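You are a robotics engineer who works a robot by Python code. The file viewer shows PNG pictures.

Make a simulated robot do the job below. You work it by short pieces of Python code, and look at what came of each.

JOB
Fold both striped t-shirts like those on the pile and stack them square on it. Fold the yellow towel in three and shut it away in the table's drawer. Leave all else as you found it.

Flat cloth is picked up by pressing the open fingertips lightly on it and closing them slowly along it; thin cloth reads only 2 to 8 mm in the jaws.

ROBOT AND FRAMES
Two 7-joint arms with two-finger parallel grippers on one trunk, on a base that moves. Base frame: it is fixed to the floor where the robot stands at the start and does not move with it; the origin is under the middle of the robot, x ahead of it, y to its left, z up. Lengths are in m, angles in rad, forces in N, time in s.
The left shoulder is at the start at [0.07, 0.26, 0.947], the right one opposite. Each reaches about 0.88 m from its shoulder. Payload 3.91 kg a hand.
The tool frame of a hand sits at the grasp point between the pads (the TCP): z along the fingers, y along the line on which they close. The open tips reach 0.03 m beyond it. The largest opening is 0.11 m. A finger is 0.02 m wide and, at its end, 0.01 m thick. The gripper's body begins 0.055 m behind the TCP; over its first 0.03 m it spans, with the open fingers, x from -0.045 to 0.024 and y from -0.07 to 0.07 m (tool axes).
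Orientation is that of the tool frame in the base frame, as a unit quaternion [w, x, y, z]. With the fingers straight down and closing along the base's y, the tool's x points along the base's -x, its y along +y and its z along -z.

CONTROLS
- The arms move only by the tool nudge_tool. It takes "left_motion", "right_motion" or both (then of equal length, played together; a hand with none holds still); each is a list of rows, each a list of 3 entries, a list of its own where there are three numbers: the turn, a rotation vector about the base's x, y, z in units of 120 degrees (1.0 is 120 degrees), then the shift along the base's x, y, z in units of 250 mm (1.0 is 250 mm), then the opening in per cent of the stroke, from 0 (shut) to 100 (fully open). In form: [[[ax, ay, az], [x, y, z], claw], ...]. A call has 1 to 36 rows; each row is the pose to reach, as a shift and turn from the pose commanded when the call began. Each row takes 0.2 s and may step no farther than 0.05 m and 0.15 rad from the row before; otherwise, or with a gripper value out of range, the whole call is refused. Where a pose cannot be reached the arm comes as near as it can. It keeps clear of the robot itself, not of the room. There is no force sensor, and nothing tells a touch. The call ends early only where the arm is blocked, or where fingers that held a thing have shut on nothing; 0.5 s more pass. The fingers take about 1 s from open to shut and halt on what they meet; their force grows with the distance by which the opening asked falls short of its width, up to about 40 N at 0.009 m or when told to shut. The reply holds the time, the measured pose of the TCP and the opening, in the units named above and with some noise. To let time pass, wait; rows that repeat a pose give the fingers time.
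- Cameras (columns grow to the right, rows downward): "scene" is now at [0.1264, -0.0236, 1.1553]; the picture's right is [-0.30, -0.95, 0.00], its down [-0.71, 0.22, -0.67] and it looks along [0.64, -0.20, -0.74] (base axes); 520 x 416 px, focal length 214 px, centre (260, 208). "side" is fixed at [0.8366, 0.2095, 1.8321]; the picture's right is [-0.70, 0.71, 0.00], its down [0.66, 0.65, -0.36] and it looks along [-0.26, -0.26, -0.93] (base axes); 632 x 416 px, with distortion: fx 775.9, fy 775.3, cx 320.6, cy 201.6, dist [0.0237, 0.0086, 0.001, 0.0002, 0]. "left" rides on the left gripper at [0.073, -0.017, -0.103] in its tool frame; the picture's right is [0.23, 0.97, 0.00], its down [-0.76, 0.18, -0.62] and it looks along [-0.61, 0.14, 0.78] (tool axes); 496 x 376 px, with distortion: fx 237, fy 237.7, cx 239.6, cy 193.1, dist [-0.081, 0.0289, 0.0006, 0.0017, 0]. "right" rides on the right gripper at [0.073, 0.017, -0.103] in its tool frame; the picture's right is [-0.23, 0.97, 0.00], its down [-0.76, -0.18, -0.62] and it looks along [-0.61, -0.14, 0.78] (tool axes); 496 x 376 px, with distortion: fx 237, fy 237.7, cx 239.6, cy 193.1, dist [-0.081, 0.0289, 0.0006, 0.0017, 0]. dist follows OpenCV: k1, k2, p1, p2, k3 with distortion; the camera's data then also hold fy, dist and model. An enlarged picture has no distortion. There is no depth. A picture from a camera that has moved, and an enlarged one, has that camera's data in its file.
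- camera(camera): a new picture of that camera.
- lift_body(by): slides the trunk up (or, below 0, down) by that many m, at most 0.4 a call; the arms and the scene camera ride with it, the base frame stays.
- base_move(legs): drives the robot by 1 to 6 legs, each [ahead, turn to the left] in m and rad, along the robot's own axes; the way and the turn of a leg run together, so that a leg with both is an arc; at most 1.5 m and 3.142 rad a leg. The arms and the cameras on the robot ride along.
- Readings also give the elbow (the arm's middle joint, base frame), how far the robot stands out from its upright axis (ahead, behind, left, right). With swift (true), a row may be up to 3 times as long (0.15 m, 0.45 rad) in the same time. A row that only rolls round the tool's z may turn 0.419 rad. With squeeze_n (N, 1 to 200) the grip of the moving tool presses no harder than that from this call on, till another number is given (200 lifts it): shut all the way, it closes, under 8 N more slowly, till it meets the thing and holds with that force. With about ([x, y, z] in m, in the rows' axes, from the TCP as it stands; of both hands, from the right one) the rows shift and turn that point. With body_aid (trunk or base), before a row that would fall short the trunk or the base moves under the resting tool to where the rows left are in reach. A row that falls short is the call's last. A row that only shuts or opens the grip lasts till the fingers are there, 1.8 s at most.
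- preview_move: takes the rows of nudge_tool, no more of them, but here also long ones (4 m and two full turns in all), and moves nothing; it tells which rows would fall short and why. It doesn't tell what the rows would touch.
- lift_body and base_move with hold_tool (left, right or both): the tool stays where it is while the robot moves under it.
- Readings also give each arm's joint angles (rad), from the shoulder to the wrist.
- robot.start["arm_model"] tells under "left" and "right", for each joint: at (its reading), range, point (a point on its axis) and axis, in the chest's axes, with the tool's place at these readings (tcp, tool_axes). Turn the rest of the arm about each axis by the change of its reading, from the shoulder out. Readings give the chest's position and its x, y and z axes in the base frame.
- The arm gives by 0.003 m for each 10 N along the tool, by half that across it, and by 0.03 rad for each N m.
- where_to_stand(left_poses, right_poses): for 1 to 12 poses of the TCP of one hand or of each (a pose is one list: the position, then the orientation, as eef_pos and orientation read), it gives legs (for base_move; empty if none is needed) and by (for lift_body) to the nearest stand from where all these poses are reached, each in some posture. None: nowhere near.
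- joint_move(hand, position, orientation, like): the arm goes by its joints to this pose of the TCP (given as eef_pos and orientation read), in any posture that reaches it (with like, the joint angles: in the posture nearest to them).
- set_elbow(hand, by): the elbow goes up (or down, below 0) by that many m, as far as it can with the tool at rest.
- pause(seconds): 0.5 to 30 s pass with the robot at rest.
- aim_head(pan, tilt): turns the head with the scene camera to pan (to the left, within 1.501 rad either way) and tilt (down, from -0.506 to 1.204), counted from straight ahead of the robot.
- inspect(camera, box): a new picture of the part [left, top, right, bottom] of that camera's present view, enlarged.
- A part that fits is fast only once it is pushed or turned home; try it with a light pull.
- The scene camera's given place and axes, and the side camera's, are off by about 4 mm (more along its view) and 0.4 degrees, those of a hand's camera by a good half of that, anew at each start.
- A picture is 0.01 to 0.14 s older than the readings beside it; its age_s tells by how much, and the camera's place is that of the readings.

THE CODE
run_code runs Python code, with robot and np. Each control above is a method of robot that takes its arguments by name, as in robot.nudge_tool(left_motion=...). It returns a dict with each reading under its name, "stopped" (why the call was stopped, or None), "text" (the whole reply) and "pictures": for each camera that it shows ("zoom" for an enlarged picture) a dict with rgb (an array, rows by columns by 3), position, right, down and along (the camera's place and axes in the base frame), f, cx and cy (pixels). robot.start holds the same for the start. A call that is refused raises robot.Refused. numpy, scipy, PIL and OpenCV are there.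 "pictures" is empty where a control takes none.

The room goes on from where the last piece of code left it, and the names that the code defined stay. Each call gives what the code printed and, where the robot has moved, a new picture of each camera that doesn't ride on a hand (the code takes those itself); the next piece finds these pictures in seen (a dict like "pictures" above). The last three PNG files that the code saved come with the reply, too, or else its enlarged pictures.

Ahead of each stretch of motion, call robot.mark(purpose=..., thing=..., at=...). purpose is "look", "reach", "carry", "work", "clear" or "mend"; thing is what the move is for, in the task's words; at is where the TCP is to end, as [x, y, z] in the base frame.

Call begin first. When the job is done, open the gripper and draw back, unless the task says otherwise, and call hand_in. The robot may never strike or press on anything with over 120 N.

Request:
begin()

```text
The code runs in /workdir/runs/start0.
time: 0.0
left_eef_pos: [0.6055, 0.1841, 0.8685]
left_orientation: [0.0, -0.001, 1.0, 0.0]
left_grip_width: 0.1102
left_joint angles: [2.197, 0.192, -2.225, 1.307, -1.244, 0.723, 2.599]
left_elbow: [0.386, 0.309, 1.152]
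right_eef_pos: [0.4347, -0.1409, 0.9566]
right_orientation: [0.0, 0.0, 1.0, 0.0]
right_grip_width: 0.1102
right_joint angles: [2.758, 0.188, -2.398, 1.965, -0.656, 0.895, -3.011]
right_elbow: [0.232, -0.31, 1.286]
trunk travel left (down, up): [-0.457, 0.483]
robot x, y, heading: [0.0001, 0.004, 0.001]
stands out: [0.66, 0.28, 0.39, 0.38]
chest position: [0.0002, -0.0, 0.9466]
chest axes: [[1.0, 0.0, -0.0002], [0.0, 1.0, 0.0], [0.0002, 0.0, 1.0]]
head pan, tilt: [-0.302, 0.834]
at 0 s; pictures: scene, side
```

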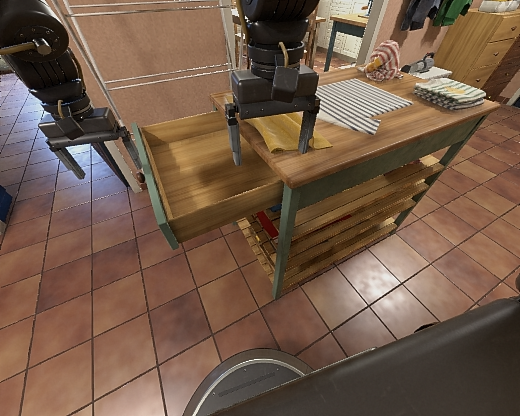

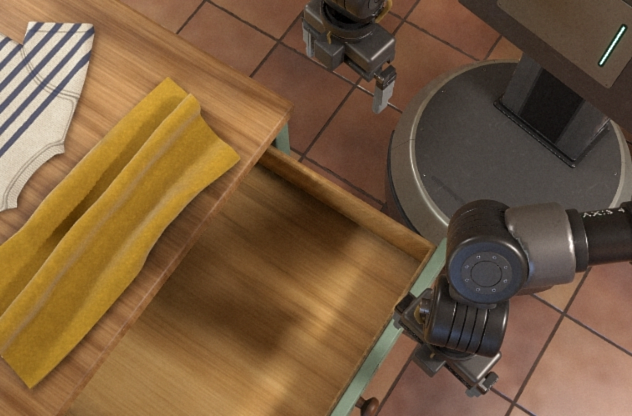

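```python
import json
from PIL import Image
s=robot.start
print(s.keys())
for k,v in s['pictures'].items():
    print(k,{a:(b if a!='rgb' else b.shape) for a,b in v.items()})
print(s['arm_model'])
r=robot.inspect(camera='scene',box=[200,20,510,200])
print(r['text'])
z=r['pictures']['zoom'];print({a:(b if a!='rgb' else b.shape) for a,b in z.items()})
Image.fromarray(z['rgb']).save('a.png')
r=robot.inspect(camera='scene',box=[390,50,510,130])
Image.fromarray(r['pictures']['zoom']['rgb']).save('b.png')
r=robot.inspect(camera='scene',box=[300,30,420,140])
Image.fromarray(r['pictures']['zoom']['rgb']).save('c.png')
```

```text
dict_keys(['stopped', 'text', 'time', 'left_eef_pos', 'left_orientation', 'left_grip_width', 'left_joint angles', 'left_elbow', 'right_eef_pos', 'right_orientation', 'right_grip_width', 'right_joint angles', 'right_elbow', 'trunk travel left (down, up)', 'robot x, y, heading', 'stands out', 'chest position', 'chest axes', 'head pan, tilt', 'pictures', 'arm_model'])
scene {'position': array([ 0.1264, -0.0236,  1.1553]), 'right': array([-2.969e-01, -9.549e-01,  1.000e-04]), 'down': array([-0.7078,  0.22  , -0.6713]), 'along': array([ 0.641 , -0.1994, -0.7412]), 'f': 214.4, 'cx': 260.0, 'cy': 208.0, 'age_s': 0.044, 'rgb': (416, 520, 3)}
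right {'position': array([ 0.3626, -0.1247,  1.0585]), 'right': array([ 0.2252,  0.9743, -0.001 ]), 'down': array([ 0.7627, -0.1757,  0.6224]), 'along': array([ 0.6063, -0.1409, -0.7826]), 'f': 237.0, 'cx': 239.6, 'cy': 193.1, 'fy': 237.7, 'dist': array([-0.081 ,  0.0289,  0.0006,  0.0017,  0.    ]), 'model': 'radial', 'age_s': 0.026, 'rgb': (376, 496, 3)}
left {'position': array([0.5327, 0.1673, 0.9729]), 'right': array([-2.295e-01,  9.733e-01, -6.000e-04]), 'down': array([0.7612, 0.1799, 0.6231]), 'along': array([ 0.6065,  0.1426, -0.7821]), 'f': 237.0, 'cx': 239.6, 'cy': 193.1, 'fy': 237.7, 'dist': array([-0.081 ,  0.0289,  0.0006,  0.0017,  0.    ]), 'model': 'radial', 'age_s': 0.039, 'rgb': (376, 496, 3)}
side {'position': array([0.8366, 0.2095, 1.8321]), 'right': array([-0.7013,  0.7129,  0.    ]), 'down': array([ 0.6639,  0.6531, -0.3642]), 'along': array([-0.2597, -0.2554, -0.9313]), 'f': 775.9, 'cx': 320.6, 'cy': 201.6, 'fy': 775.3, 'dist': array([0.0237, 0.0086, 0.001 , 0.0002, 0.    ]), 'model': 'radial', 'age_s': 0.091, 'rgb': (416, 632, 3)}
{'left': {'at': [2.19719, 0.19286, -2.22495, 1.30638, -1.24512, 0.72204, 2.59914], 'range': [[-1.15192, 2.96706], [-0.40143, 2.56563], [-2.56563, 2.56563], [0.03491, 2.51327], [-1.46608, 1.46608], [-2.00713, 2.00713], [-3.00197, 3.00197]], 'point': [[0.0698, 0.1878, 0.0001], [0.0698, 0.2601, 0.0001], [0.1601, 0.2819, 0.0654], [0.3855, 0.3085, 0.2054], [0.5612, 0.1577, 0.1703], [0.6051, 0.1842, 0.1121], [0.6051, 0.1842, 0.0571]], 'axis': [[0.0, -1.0, 0.0], [-0.5864, 0.0, 0.81], [-0.795, -0.1916, -0.5755], [0.3709, 0.5973, -0.7111], [-0.642, -0.3885, -0.661], [-0.5172, 0.8559, -0.0007], [-0.0006, 0.0005, 1.0]], 'slides': [False, False, False, False, False, False, False], 'tcp': [0.6052, 0.1841, -0.0779], 'tool_axes': [[-1.0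, -0.001, -0.0006], [-0.001, 1.0, -0.0005], [0.0006, -0.0005, -1.0]]}, 'right': {'at': [2.75692, 0.1885, -2.39773, 1.96559, -0.65694, 0.89466, -3.01034], 'range': [[-1.15192, 2.96706], [-0.40143, 2.56563], [-2.56563, 2.56563], [0.03491, 2.51327], [-1.46608, 1.46608], [-2.00713, 2.00713], [-3.00197, 3.00197]], 'point': [[0.0698, -0.1878, 0.0001], [0.0698, -0.2602, 0.0001], [0.1116, -0.2814, 0.1035], [0.2319, -0.3104, 0.3397], [0.3745, -0.1487, 0.2487], [0.4345, -0.1407, 0.2002], [0.4344, -0.1408, 0.1452]], 'axis': [[0.0, -1.0, 0.0], [0.927, 0.0, -0.375], [0.3684, -0.1874, 0.9106], [-0.5761, 0.7228, 0.3818], [0.6207, 0.0828, 0.7797], [-0.1314, 0.9913, -0.0007], [-0.0004, -0.0008, -1.0]], 'slides': [False, False, False, False, False, False, False], 'tcp': [0.4344, -0.1409, 0.0102], 'tool_axes': [[-1.0, -0.0005, 0.0004], [-0.0005, 1.0, -0.0008], [-0.0004, -0.0008, -1.0]]}}
1.68 times; it has an f, cx and cy of its own
{'position': array([ 0.1264, -0.0236,  1.1553]), 'right': array([-2.969e-01, -9.549e-01,  1.000e-04]), 'down': array([-0.7078,  0.22  , -0.6713]), 'along': array([ 0.641 , -0.1994, -0.7412]), 'f': 359.6, 'cx': 100.6, 'cy': 348.9, 'age_s': 0.044, 'rgb': (416, 520, 3)}
at 0 s; pictures: a.png, b.png, c.png
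```

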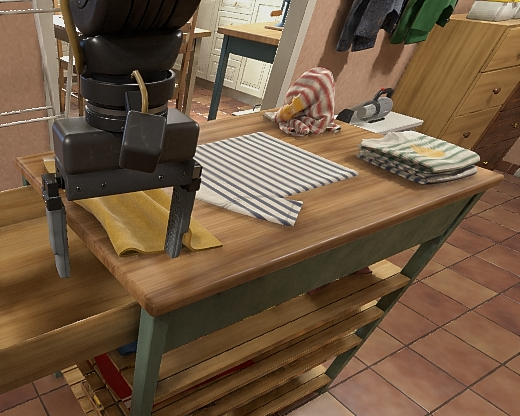

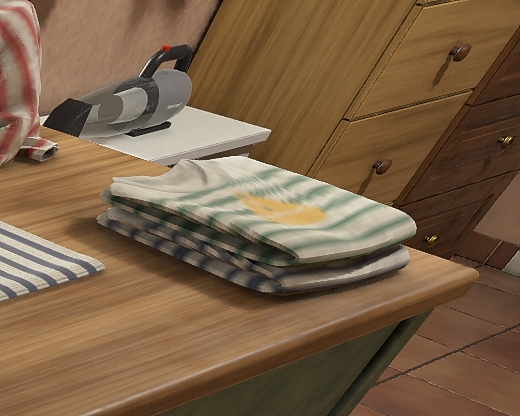

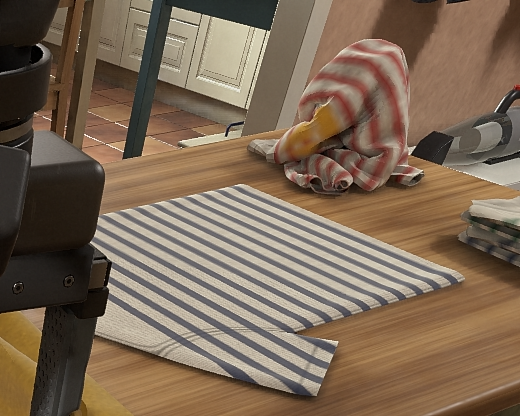

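```python
for c in ['left','right']:
    r=robot.camera(camera=c)
    Image.fromarray(r['pictures'][c]['rgb']).resize((992,752),Image.LANCZOS).save(c+'.png')
Image.fromarray(s['pictures']['side']['rgb']).resize((1264,832),Image.LANCZOS).save('side.png')
```

```text
at 0 s; pictures: left.png, right.png, side.png
```

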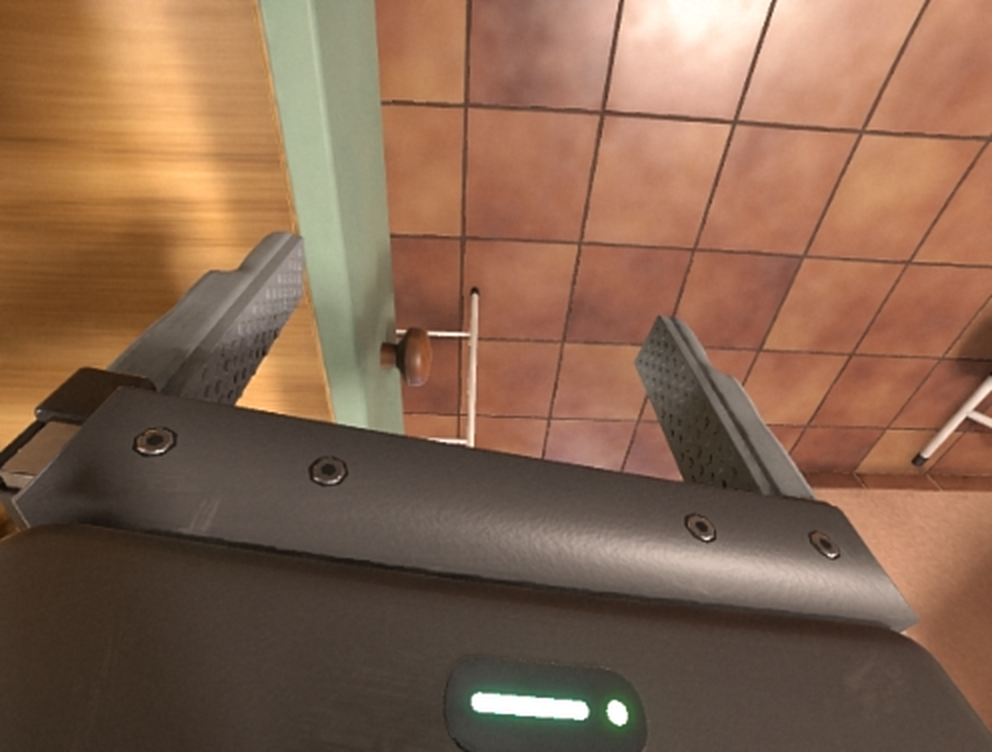

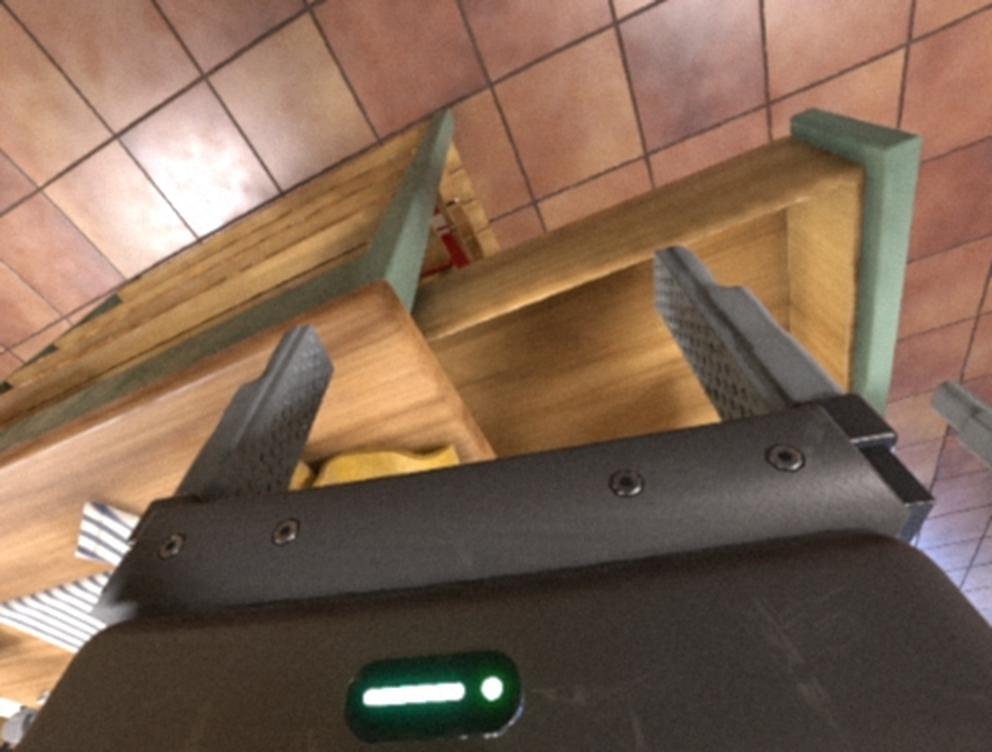

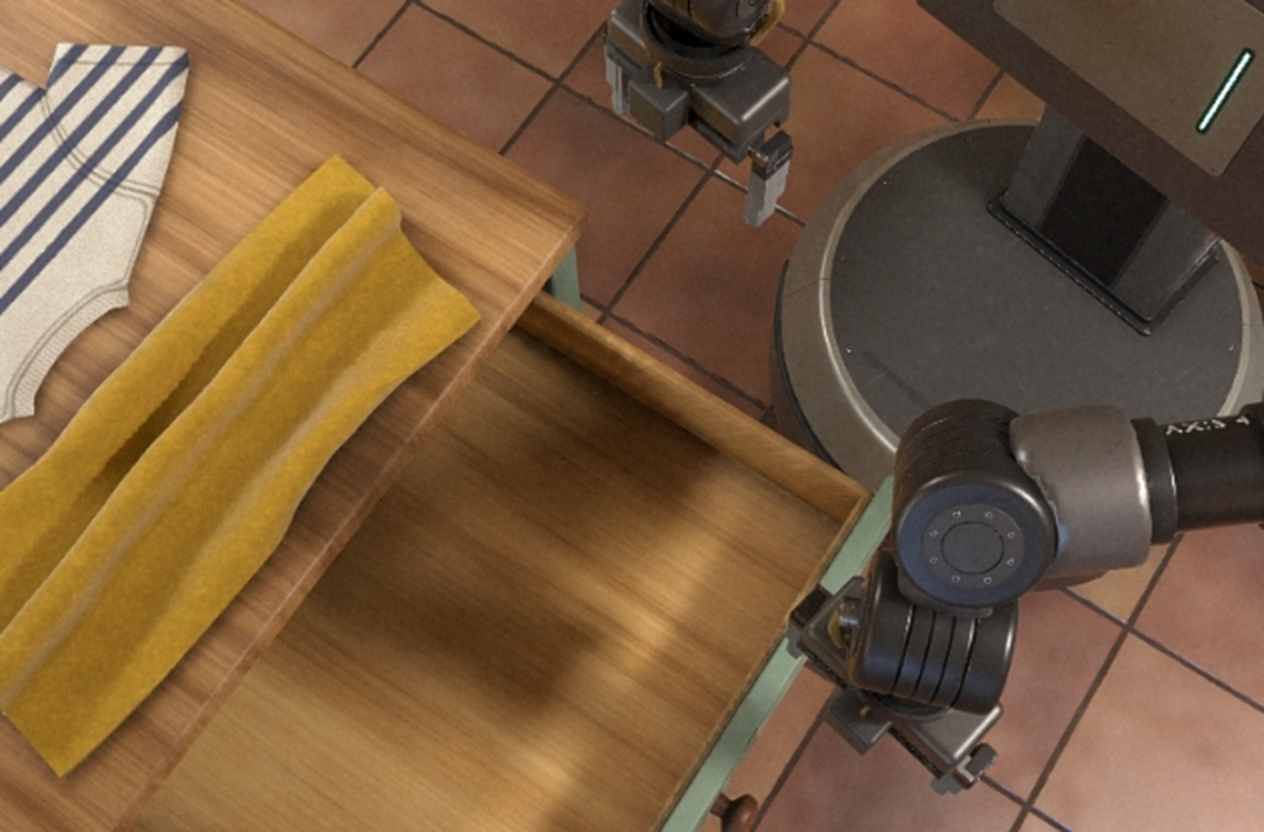

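```python
import cv2
def ray(p,u,v):
    fy=p.get('fy',p['f'])
    if 'dist' in p and p['dist'] is not None:
        K=np.array([[p['f'],0,p['cx']],[0,fy,p['cy']],[0,0,1.]])
        x,y=cv2.undistortPointsIter(np.array([[[u,v]]],float),K,np.array(p['dist'],float),None,None,(3,50,1e-9))[0,0]
    else:
        x=(u-p['cx'])/p['f'];y=(v-p['cy'])/fy
    d=np.array(p['along'])+x*np.array(p['right'])+y*np.array(p['down'])
    return np.array(p['position'],float),d/np.linalg.norm(d)
def onz(p,u,v,z):
    o,d=ray(p,u,v);return o+d*(z-o[2])/d[2]
def tri(*obs):
    A=np.zeros((3,3));b=np.zeros(3);R=[]
    for p,u,v in obs:
        o,d=ray(p,u,v);M=np.eye(3)-np.outer(d,d);A+=M;b+=M@o;R.append((o,M))
    X=np.linalg.solve(A,b)
    return X,[float(np.linalg.norm(M@(X-o))) for o,M in R]
def proj(p,X):
    X=np.asarray(X,float);D=X-np.array(p['position'])
    zc=D@np.array(p['along']);x=D@np.array(p['right'])/zc;y=D@np.array(p['down'])/zc
    if 'dist' in p and p['dist'] is not None:
        k1,k2,p1,p2,k3=p['dist'];r2=x*x+y*y;q=1+k1*r2+k2*r2**2+k3*r2**3
        x,y=x*q+2*p1*x*y+p2*(r2+2*x*x),y*q+p1*(r2+2*y*y)+2*p2*x*y
    u=p['f']*x+p['cx'];v=p.get('fy',p['f'])*y+p['cy']
    return np.where(zc>0.01,u,-1e4),np.where(zc>0.01,v,-1e4)
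np.set_printoptions(precision=4,suppress=True,linewidth=160)
S0=s['pictures']['scene'];D0=s['pictures']['side'];R0=s['pictures']['right'];L0=s['pictures']['left']
print(tri((S0,291.5,184.5),(D0,291.5,106),(R0,193,142)))
zz=robot.inspect(camera='scene',box=[230,100,350,196])['pictures']['zoom']
Image.fromarray(zz['rgb']).resize((1040,832),Image.LANCZOS).save('a.png')
z2=robot.inspect(camera='scene',box=[110,85,310,260])['pictures']['zoom']
Image.fromarray(z2['rgb']).resize((1040,832),Image.LANCZOS).save('b.png')
```

```text
(array([ 0.4721, -0.208 ,  0.8108]), [0.003057085144160594, 0.0012756207533932895, 0.0037149189968946764])
at 0 s; pictures: a.png, b.png
```

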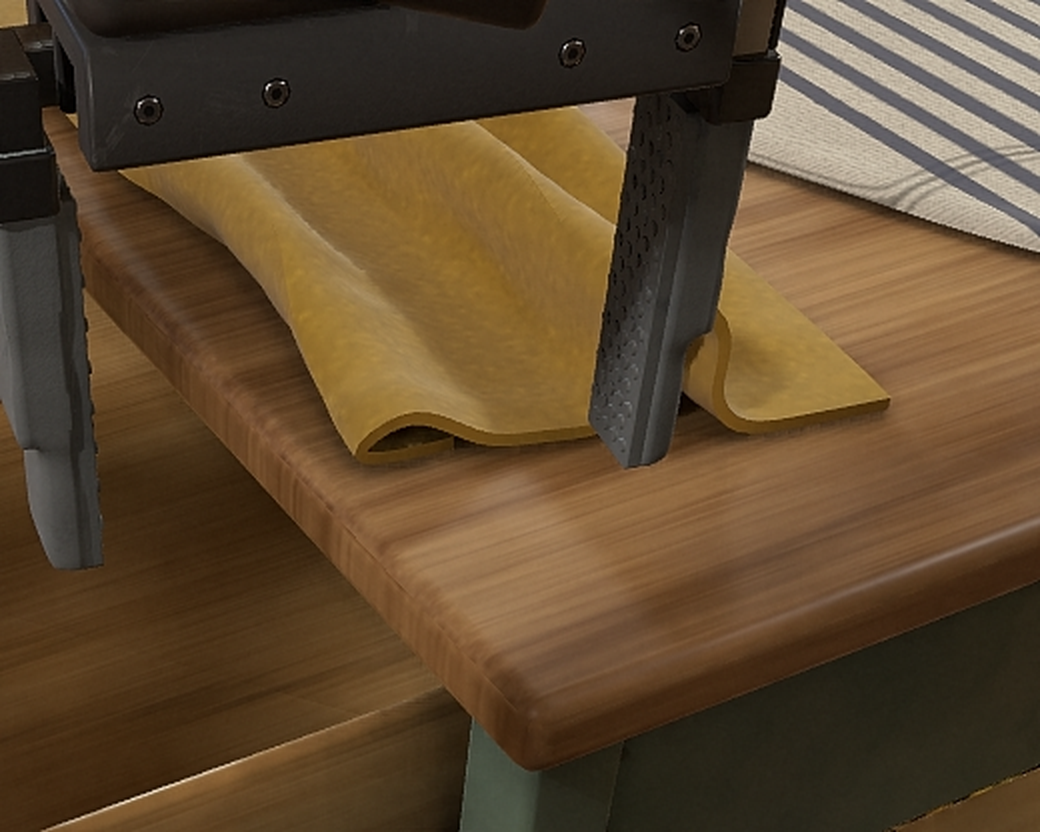

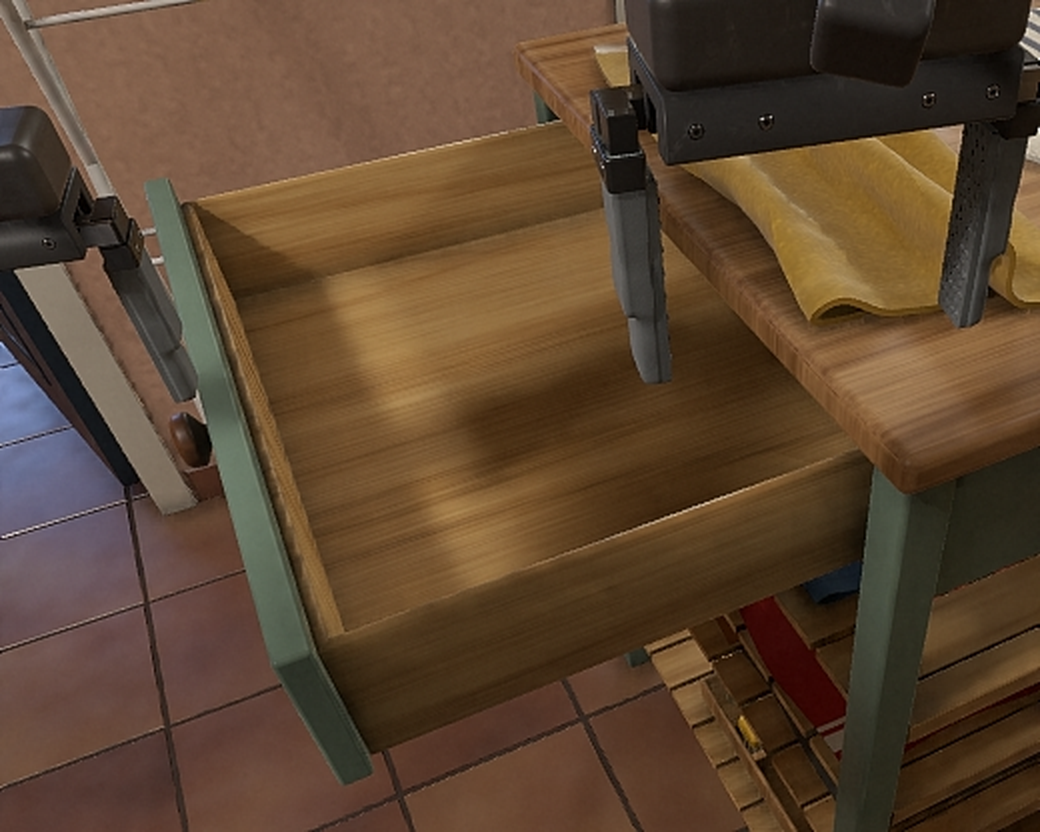

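```python
from PIL import ImageDraw
def ortho(p,z,x0,x1,y0,y1,res=0.0015,grid=0.1,F=None):
    # picture: up = +x, left = +y ; F optional frame (origin xy, angle)
    xs=np.arange(x1,x0,-res);ys=np.arange(y1,y0,-res)
    X,Y=np.meshgrid(xs,ys,indexing='ij')
    if F is not None:
        c,s_=np.cos(F[2]),np.sin(F[2]);X,Y=F[0]+c*X-s_*Y,F[1]+s_*X+c*Y
    P=np.stack([X,Y,np.full_like(X,z)],-1)
    u,v=proj(p,P)
    im=cv2.remap(np.ascontiguousarray(p['rgb']),u.astype(np.float32),v.astype(np.float32),cv2.INTER_CUBIC)
    I=Image.fromarray(im)
    if grid:
        d=ImageDraw.Draw(I,'RGBA')
        for x in np.arange(np.ceil(x0/grid)*grid,x1,grid):
            r=(x1-x)/res;d.line([0,r,I.width,r],fill=(0,255,255,80));d.text((2,r),'%.2f'%x,fill=(255,255,255,255))
        for y in np.arange(np.ceil(y0/grid)*grid,y1,grid):
            c=(y1-y)/res;d.line([c,0,c,I.height],fill=(0,255,255,80));d.text((c+2,2),'%.2f'%y,fill=(255,255,255,255))
    return I
ortho(S0,0.812,0.2,1.5,-1.5,0.4,0.0018).save('a.png')
ortho(D0,0.812,0.2,1.2,-0.7,0.4,0.0012).save('b.png')
```

```text
at 0 s; pictures: a.png, b.png
```

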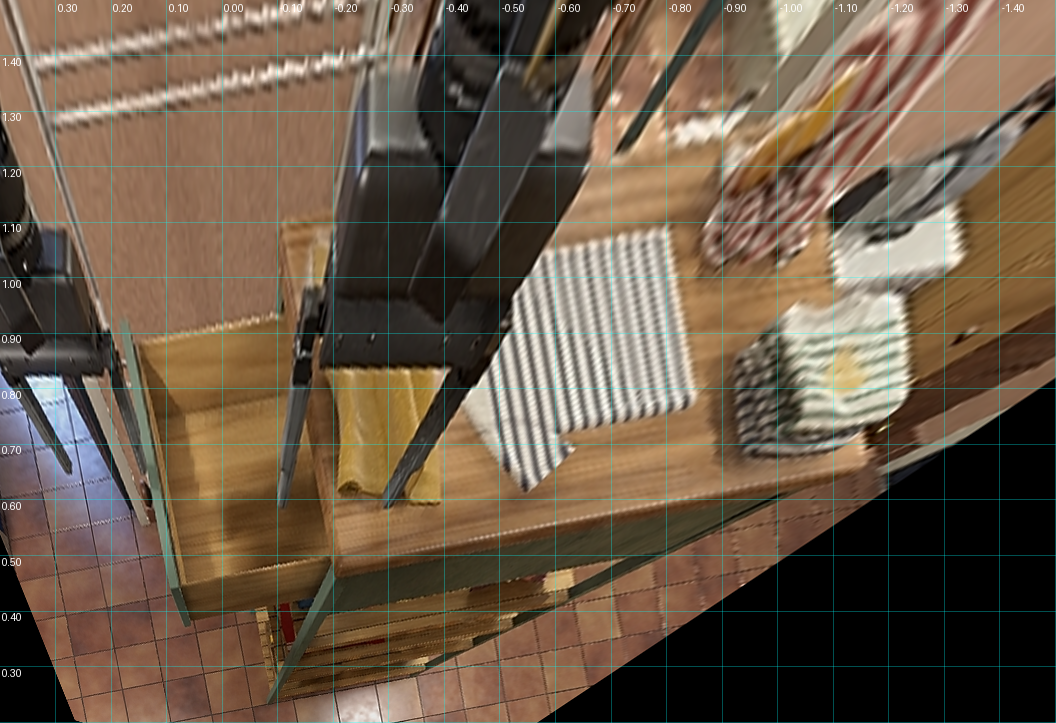

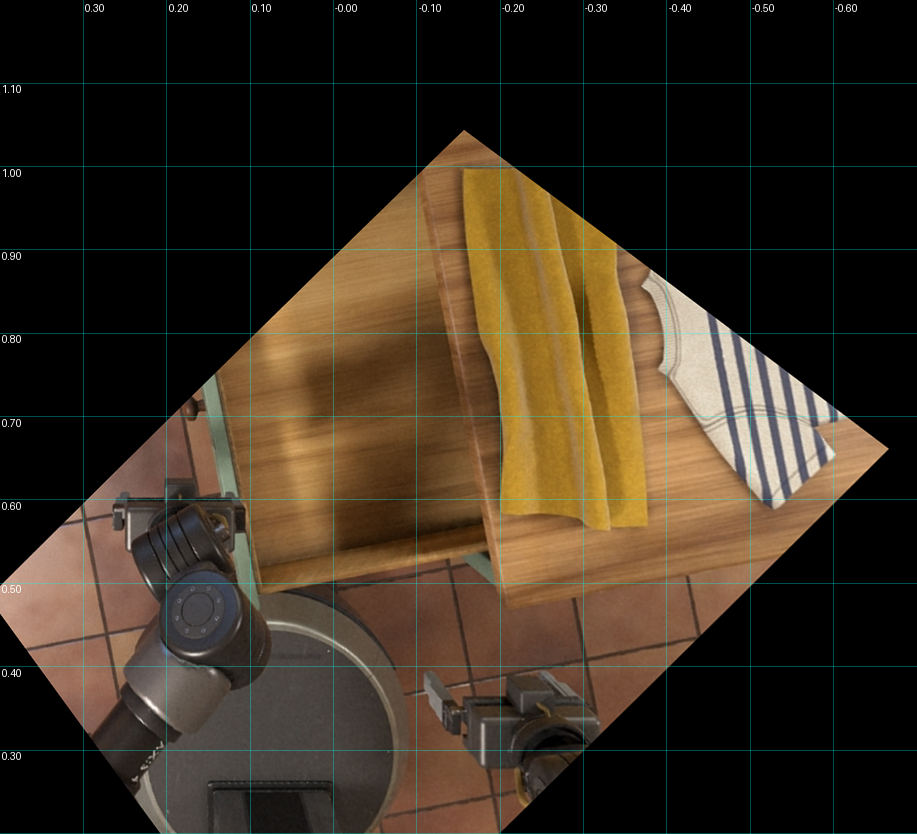

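```python
def up(u,v,k=2): return ((u+0.5)/k-0.5,(v+0.5)/k-0.5)
print(tri((zz,*up(888,402)),(D0,*up(335,153))))
print(tri((zz,*up(357,457)),(D0,*up(480,318))))
z3=robot.inspect(camera='scene',box=[300,30,420,140])['pictures']['zoom']
print(tri((z3,317,396),(D0,*up(186,47))))
print(tri((z3,339,341),(D0,*up(57,43))))
print(tri((z3,298,332),(D0,*up(47,90))))
z4=robot.inspect(camera='side',box=[230,60,330,140])['pictures']['zoom']
Image.fromarray(z4['rgb']).save('a.png')
z5=robot.inspect(camera='scene',box=[355,30,425,95])['pictures']['zoom']
Image.fromarray(z5['rgb']).resize((1040,832),Image.LANCZOS).save('b.png')
z6=robot.inspect(camera='scene',box=[405,60,495,130])['pictures']['zoom']
Image.fromarray(z6['rgb']).resize((1040,832),Image.LANCZOS).save('c.png')
```

```text
(array([ 0.5722, -0.3716,  0.8262]), [0.0024412347841213937, 0.002441234784121351])
(array([ 0.5901, -0.1964,  0.8285]), [0.002795227704641722, 0.0027952277046415777])
(array([ 0.5895, -0.5233,  0.8265]), [0.0037562803797222713, 0.003756280379722512])
(array([ 0.6564, -0.5935,  0.83  ]), [0.004391230607759483, 0.004391230607759598])
(array([ 0.6857, -0.572 ,  0.8263]), [0.007309222757223196, 0.007309222757222954])
at 0 s; pictures: a.png, b.png, c.png
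```

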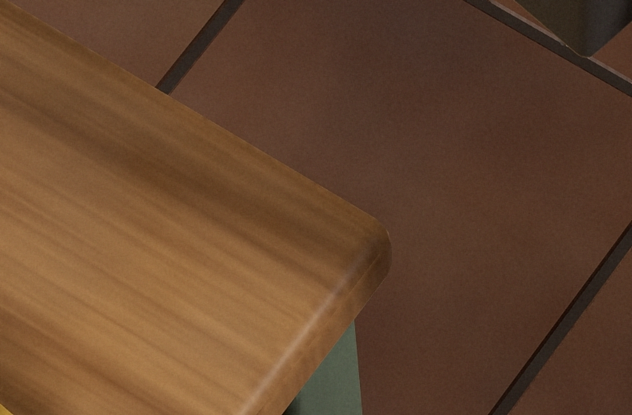

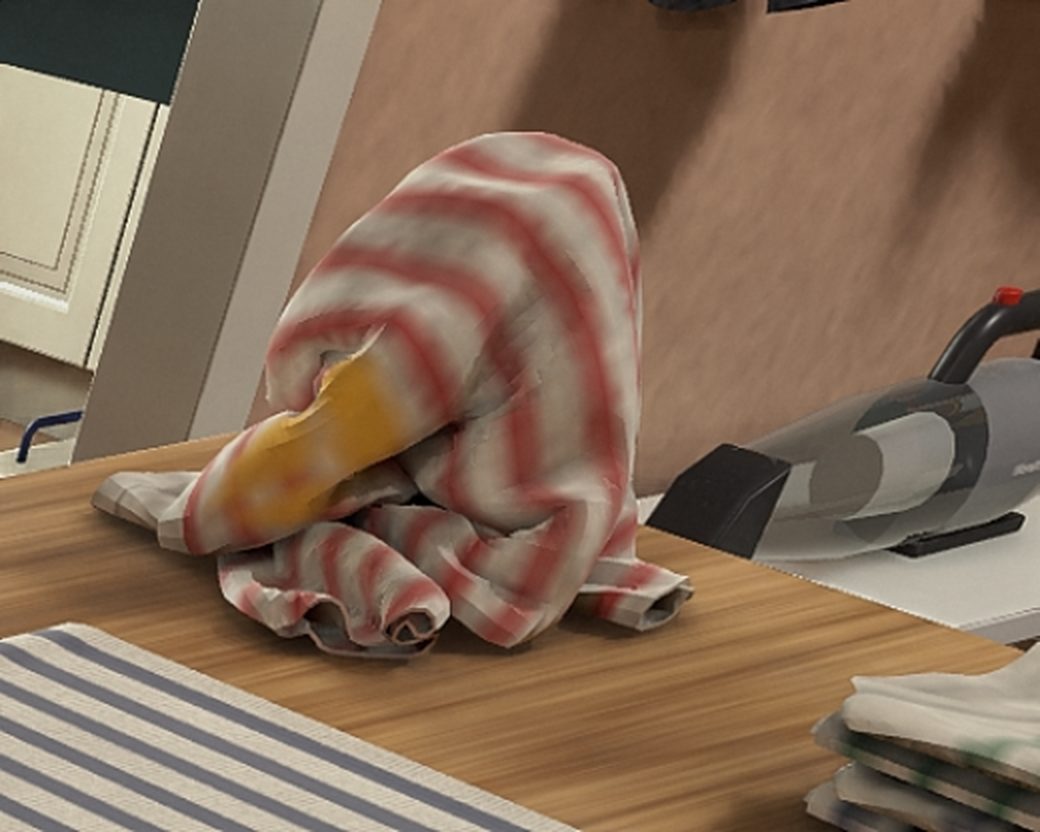

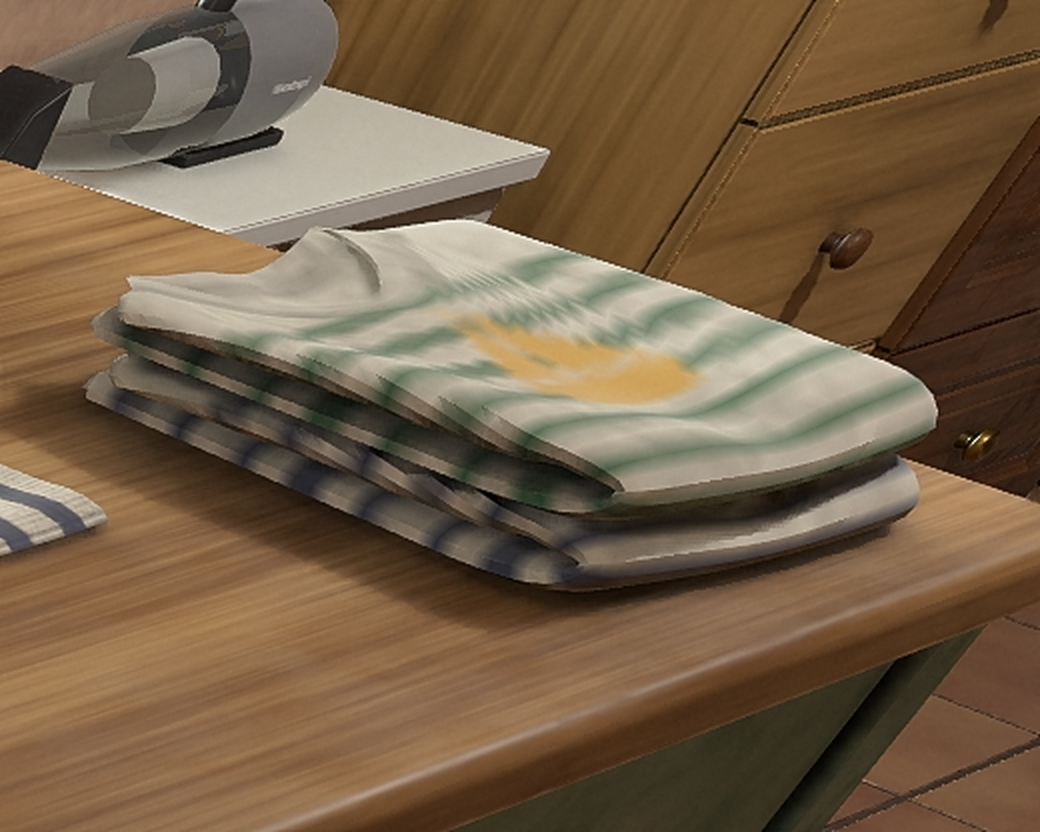

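```python
zA=robot.inspect(camera='scene',box=[300,40,510,190])['pictures']['zoom']
ortho(zA,0.826,0.4,1.3,-1.3,-0.2,0.001).save('a.png')
z5=robot.inspect(camera='scene',box=[340,0,520,130])['pictures']['zoom']
Image.fromarray(z5['rgb']).resize((1040,832),Image.LANCZOS).save('b.png')
z6=robot.inspect(camera='scene',box=[230,140,460,310])['pictures']['zoom']
Image.fromarray(z6['rgb']).resize((1040,832),Image.LANCZOS).save('c.png')
```

```text
at 0 s; pictures: a.png, b.png, c.png
```

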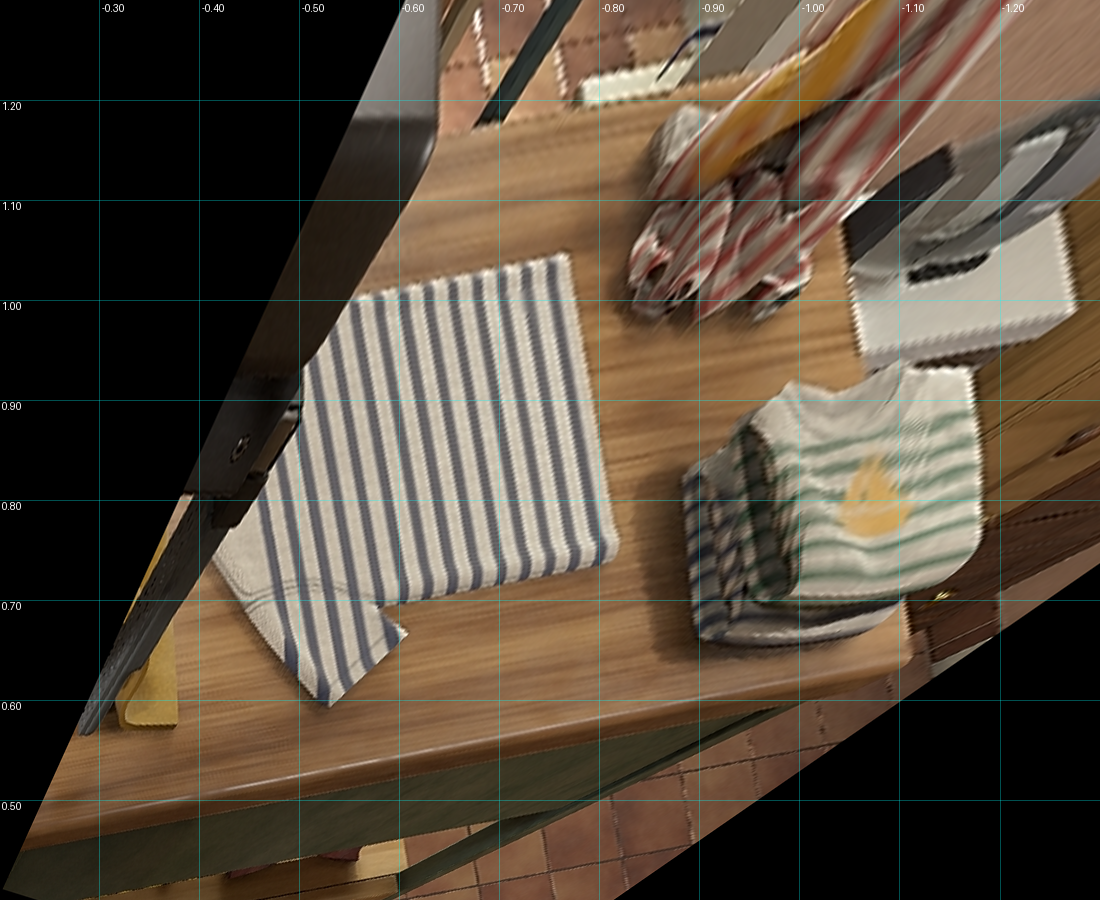

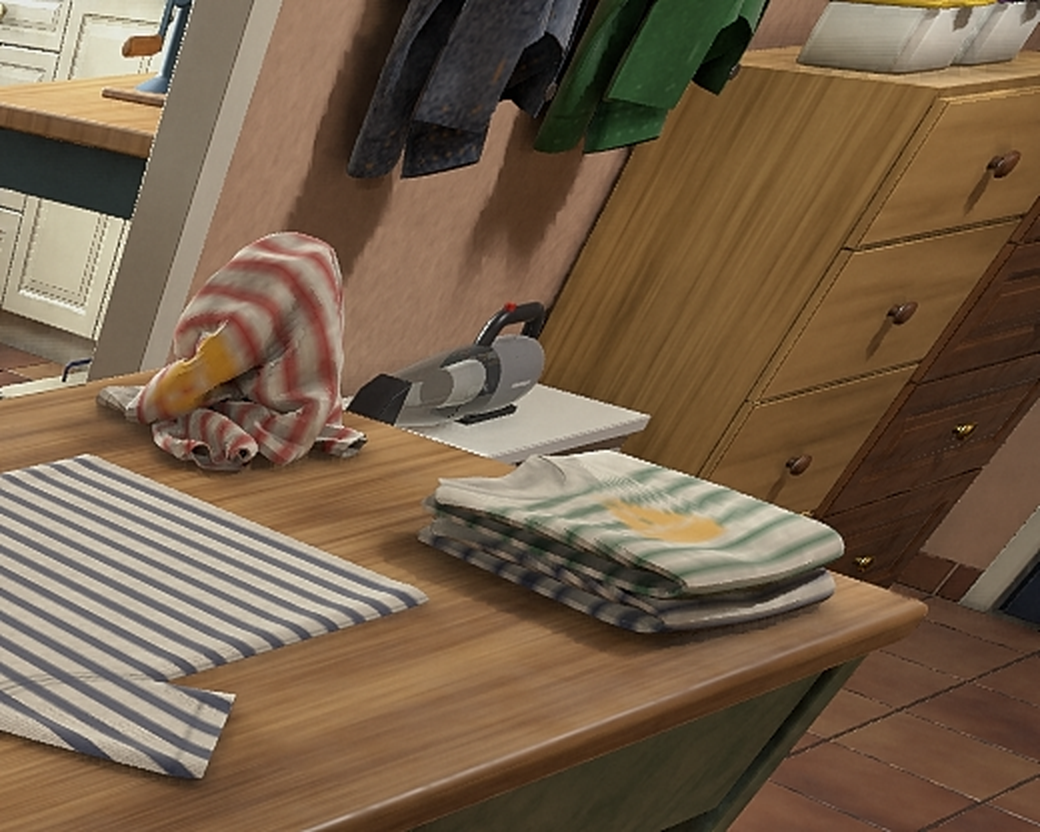

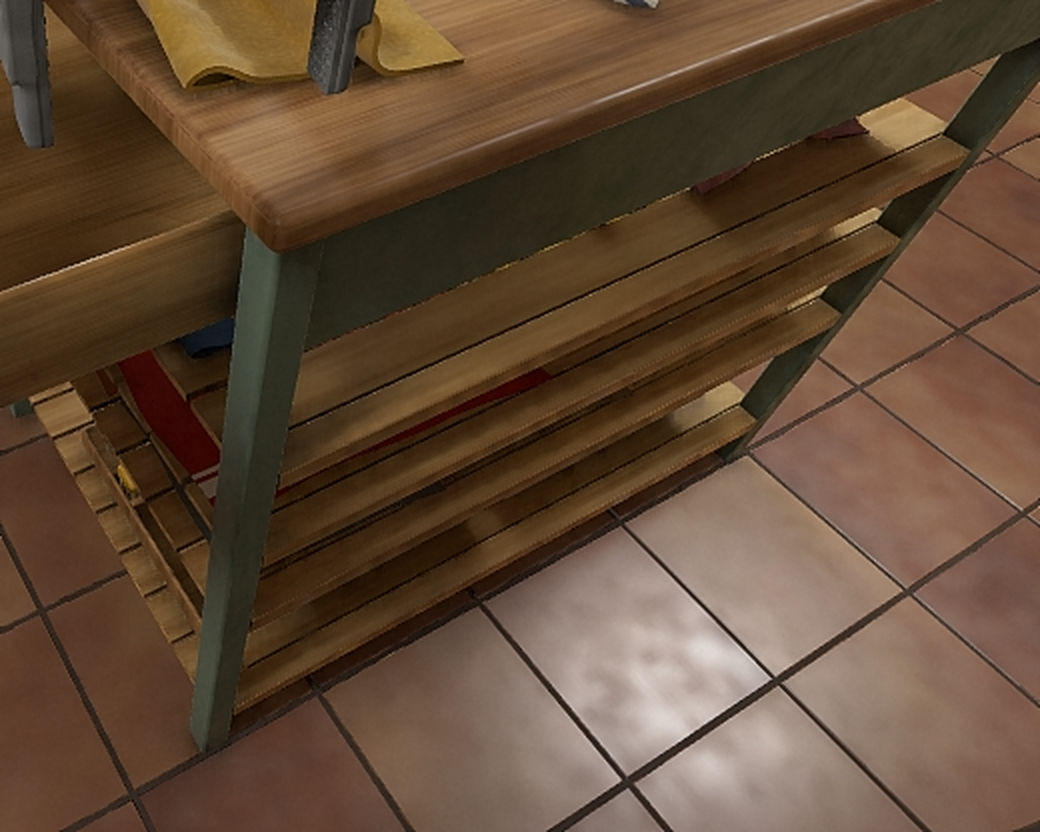

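```python
robot.mark(purpose='look',thing='the floor along the table and the striped t-shirts',at=[0.4347,-0.1409,0.9566])
r=robot.aim_head(pan=-1.15,tilt=0.55)
print(r['text'])
```

```text
time: 1.6
left_eef_pos: [0.6055, 0.1841, 0.8685]
left_orientation: [0.0, -0.001, 1.0, 0.0]
left_grip_width: 0.1102
left_joint angles: [2.197, 0.192, -2.225, 1.307, -1.244, 0.723, 2.599]
left_elbow: [0.386, 0.309, 1.152]
right_eef_pos: [0.4347, -0.1409, 0.9566]
right_orientation: [0.0, 0.0, 1.0, 0.0]
right_grip_width: 0.1102
right_joint angles: [2.758, 0.188, -2.398, 1.965, -0.656, 0.895, -3.011]
right_elbow: [0.232, -0.31, 1.286]
trunk travel left (down, up): [-0.457, 0.483]
robot x, y, heading: [0.0001, 0.004, 0.001]
stands out: [0.66, 0.28, 0.39, 0.38]
chest position: [0.0002, -0.0, 0.9466]
chest axes: [[1.0, 0.0, -0.0002], [0.0, 1.0, 0.0], [0.0002, 0.0, 1.0]]
head pan, tilt: [-1.148, 0.548]
at 2 s; pictures: scene, side
```

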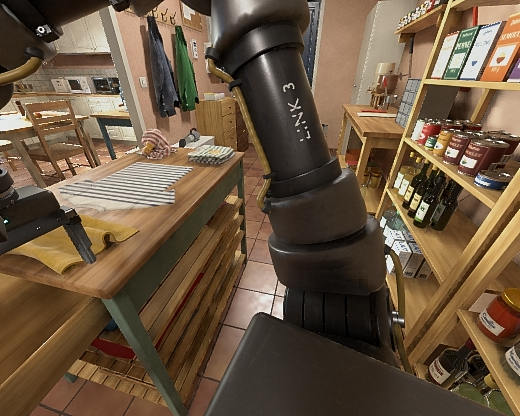

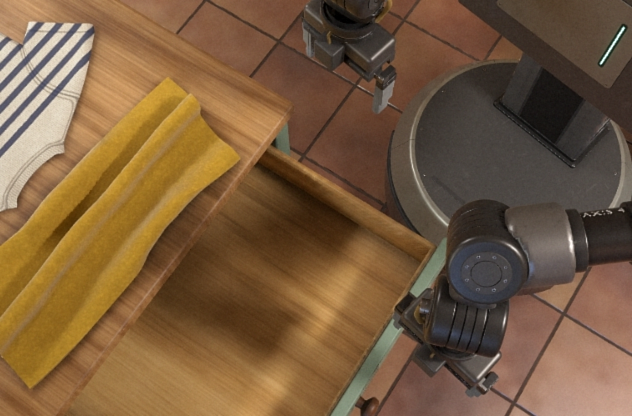

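```python
S1=seen['scene'];print({a:(b if a!='rgb' else b.shape) for a,b in S1.items()})
z5=robot.inspect(camera='scene',box=[300,60,520,416])['pictures']['zoom']
Image.fromarray(z5['rgb']).resize((1040,832),Image.LANCZOS).save('a.png')
z6=robot.inspect(camera='scene',box=[40,110,250,260])['pictures']['zoom']
Image.fromarray(z6['rgb']).resize((1040,832),Image.LANCZOS).save('b.png')
ortho(S1,0.0,-1.2,1.3,-3,0.3,0.003,grid=0.2).save('c.png')
```

```text
{'position': array([ 0.0874, -0.0829,  1.1799]), 'right': array([-0.9124, -0.4092,  0.0002]), 'down': array([-0.2135,  0.4757, -0.8533]), 'along': array([ 0.3491, -0.7786, -0.5215]), 'f': 214.4, 'cx': 260.0, 'cy': 208.0, 'age_s': 0.043, 'rgb': (416, 520, 3)}
at 2 s; pictures: a.png, b.png, c.png
```

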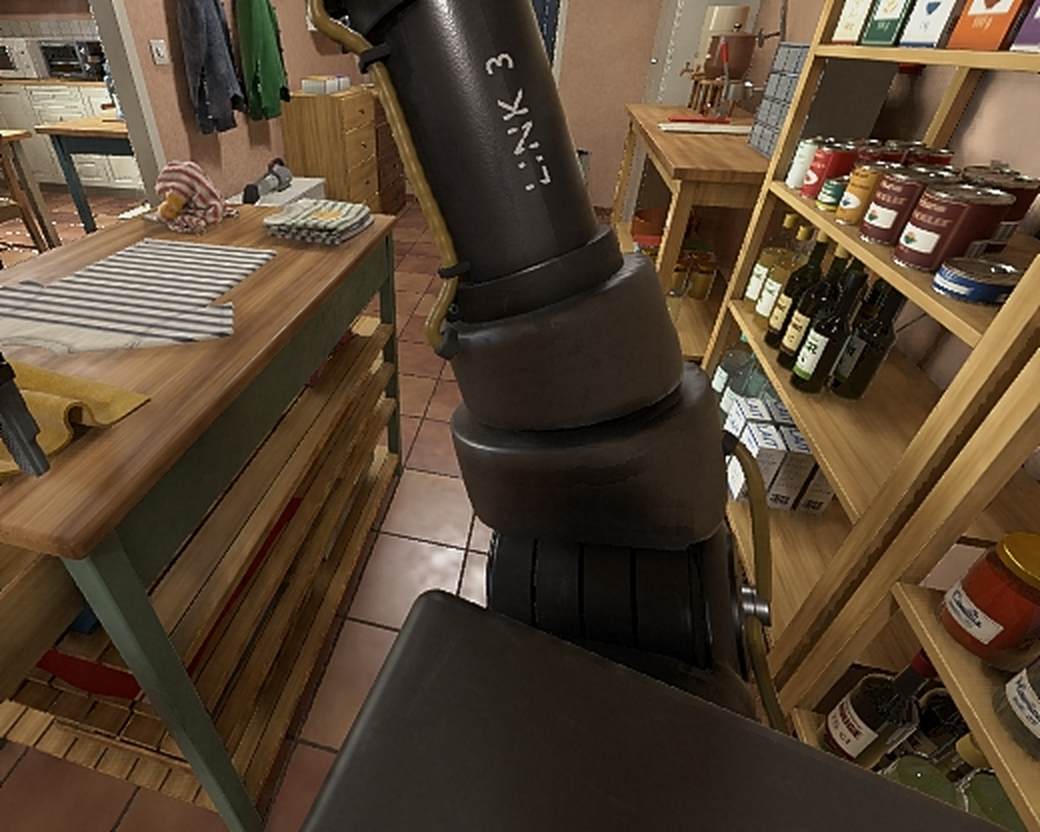

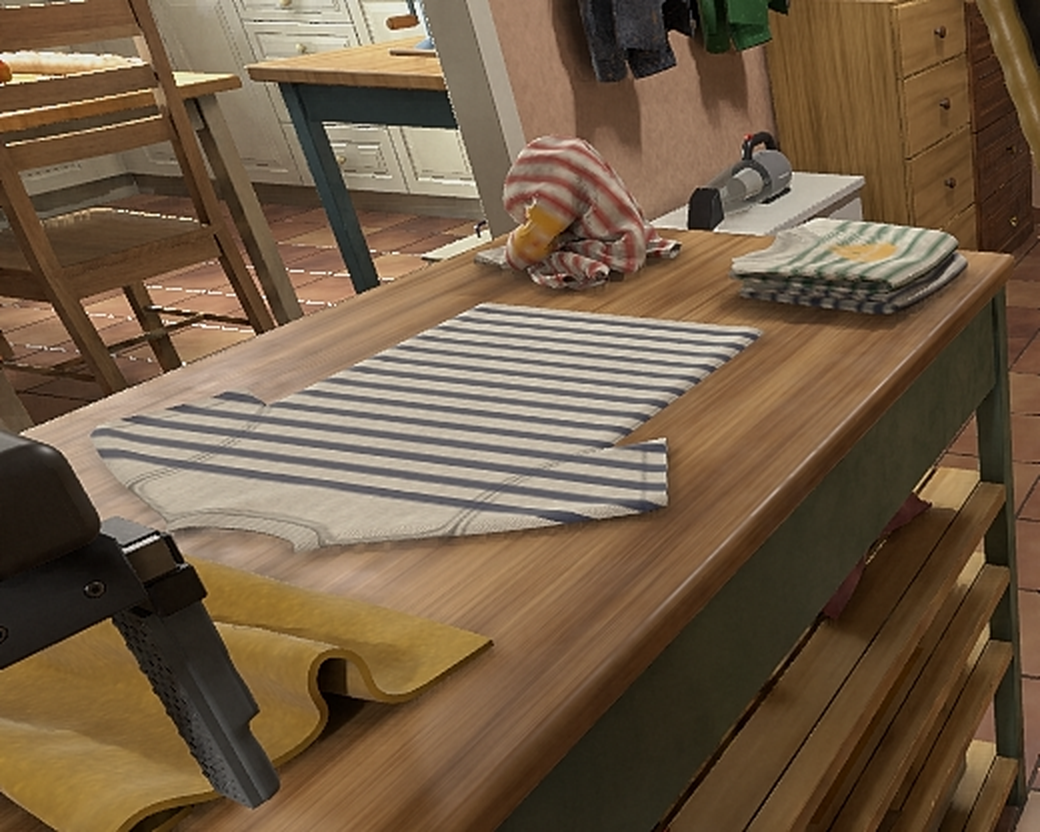

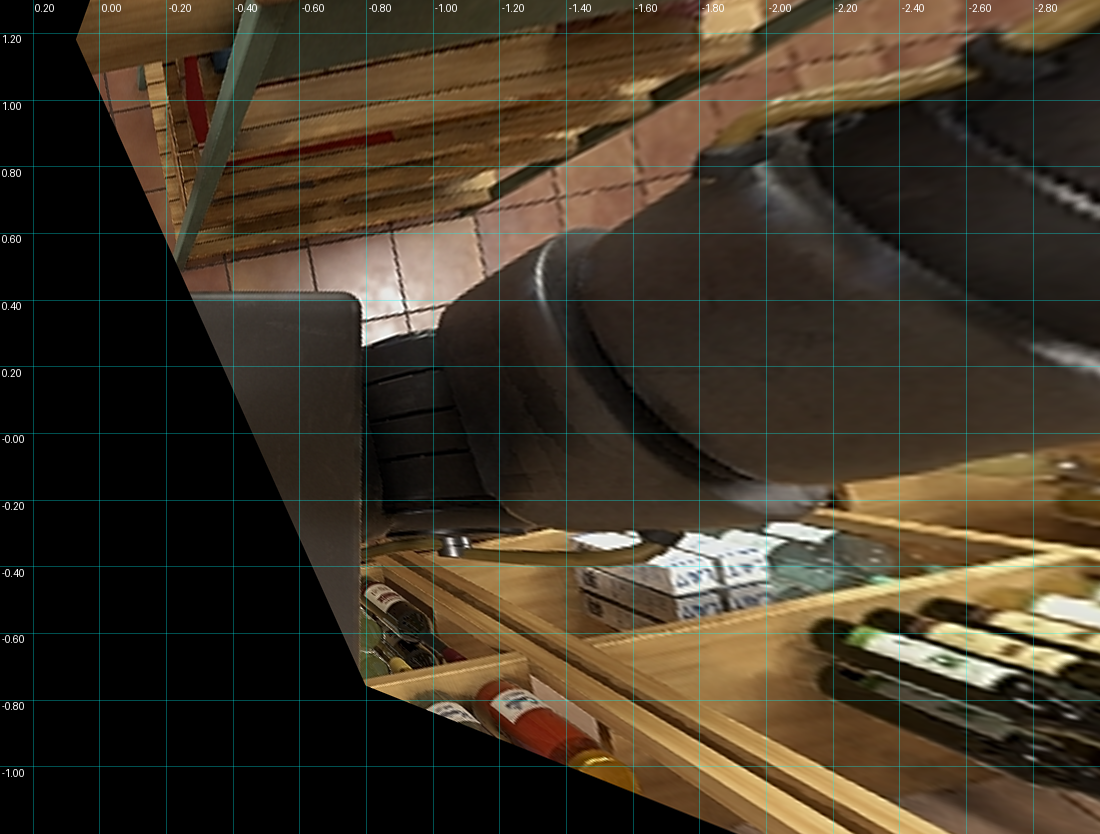

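```python
robot.mark(purpose='look',thing='striped t-shirts (drying rack side)',at=[0.4347,-0.1409,0.9566])
r=robot.aim_head(pan=0.35,tilt=0.15)
S2=r['pictures']['scene']
Image.fromarray(S2['rgb']).resize((1040,832),Image.LANCZOS).save('a.png')
```

```text
Traceback (most recent call last):
  File "code9", line 4, in <module>
    S2=r['pictures']['scene']
       ~~~~~~~~~~~~~^^^^^^^^^
KeyError: 'scene'
at 4 s; pictures: scene, side
```

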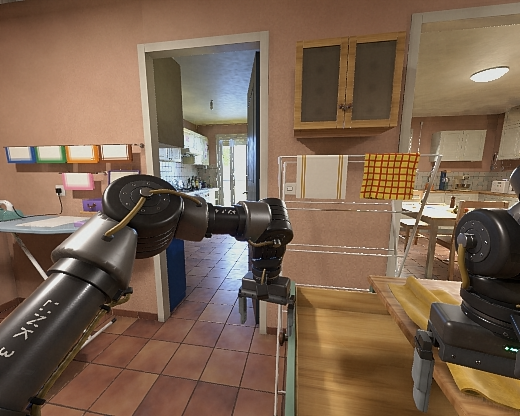

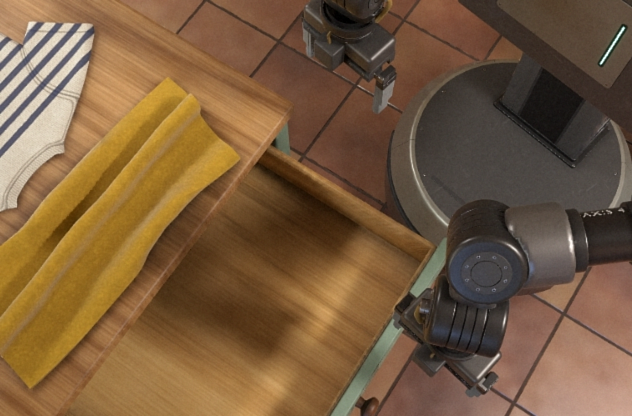

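```python
S2=seen['scene']
z5=robot.inspect(camera='scene',box=[0,170,130,270])['pictures']['zoom']
Image.fromarray(z5['rgb']).resize((1040,832),Image.LANCZOS).save('a.png')
z5=robot.inspect(camera='scene',box=[270,130,470,330])['pictures']['zoom']
Image.fromarray(z5['rgb']).resize((1040,832),Image.LANCZOS).save('b.png')
```

```text
at 4 s; pictures: a.png, b.png
```

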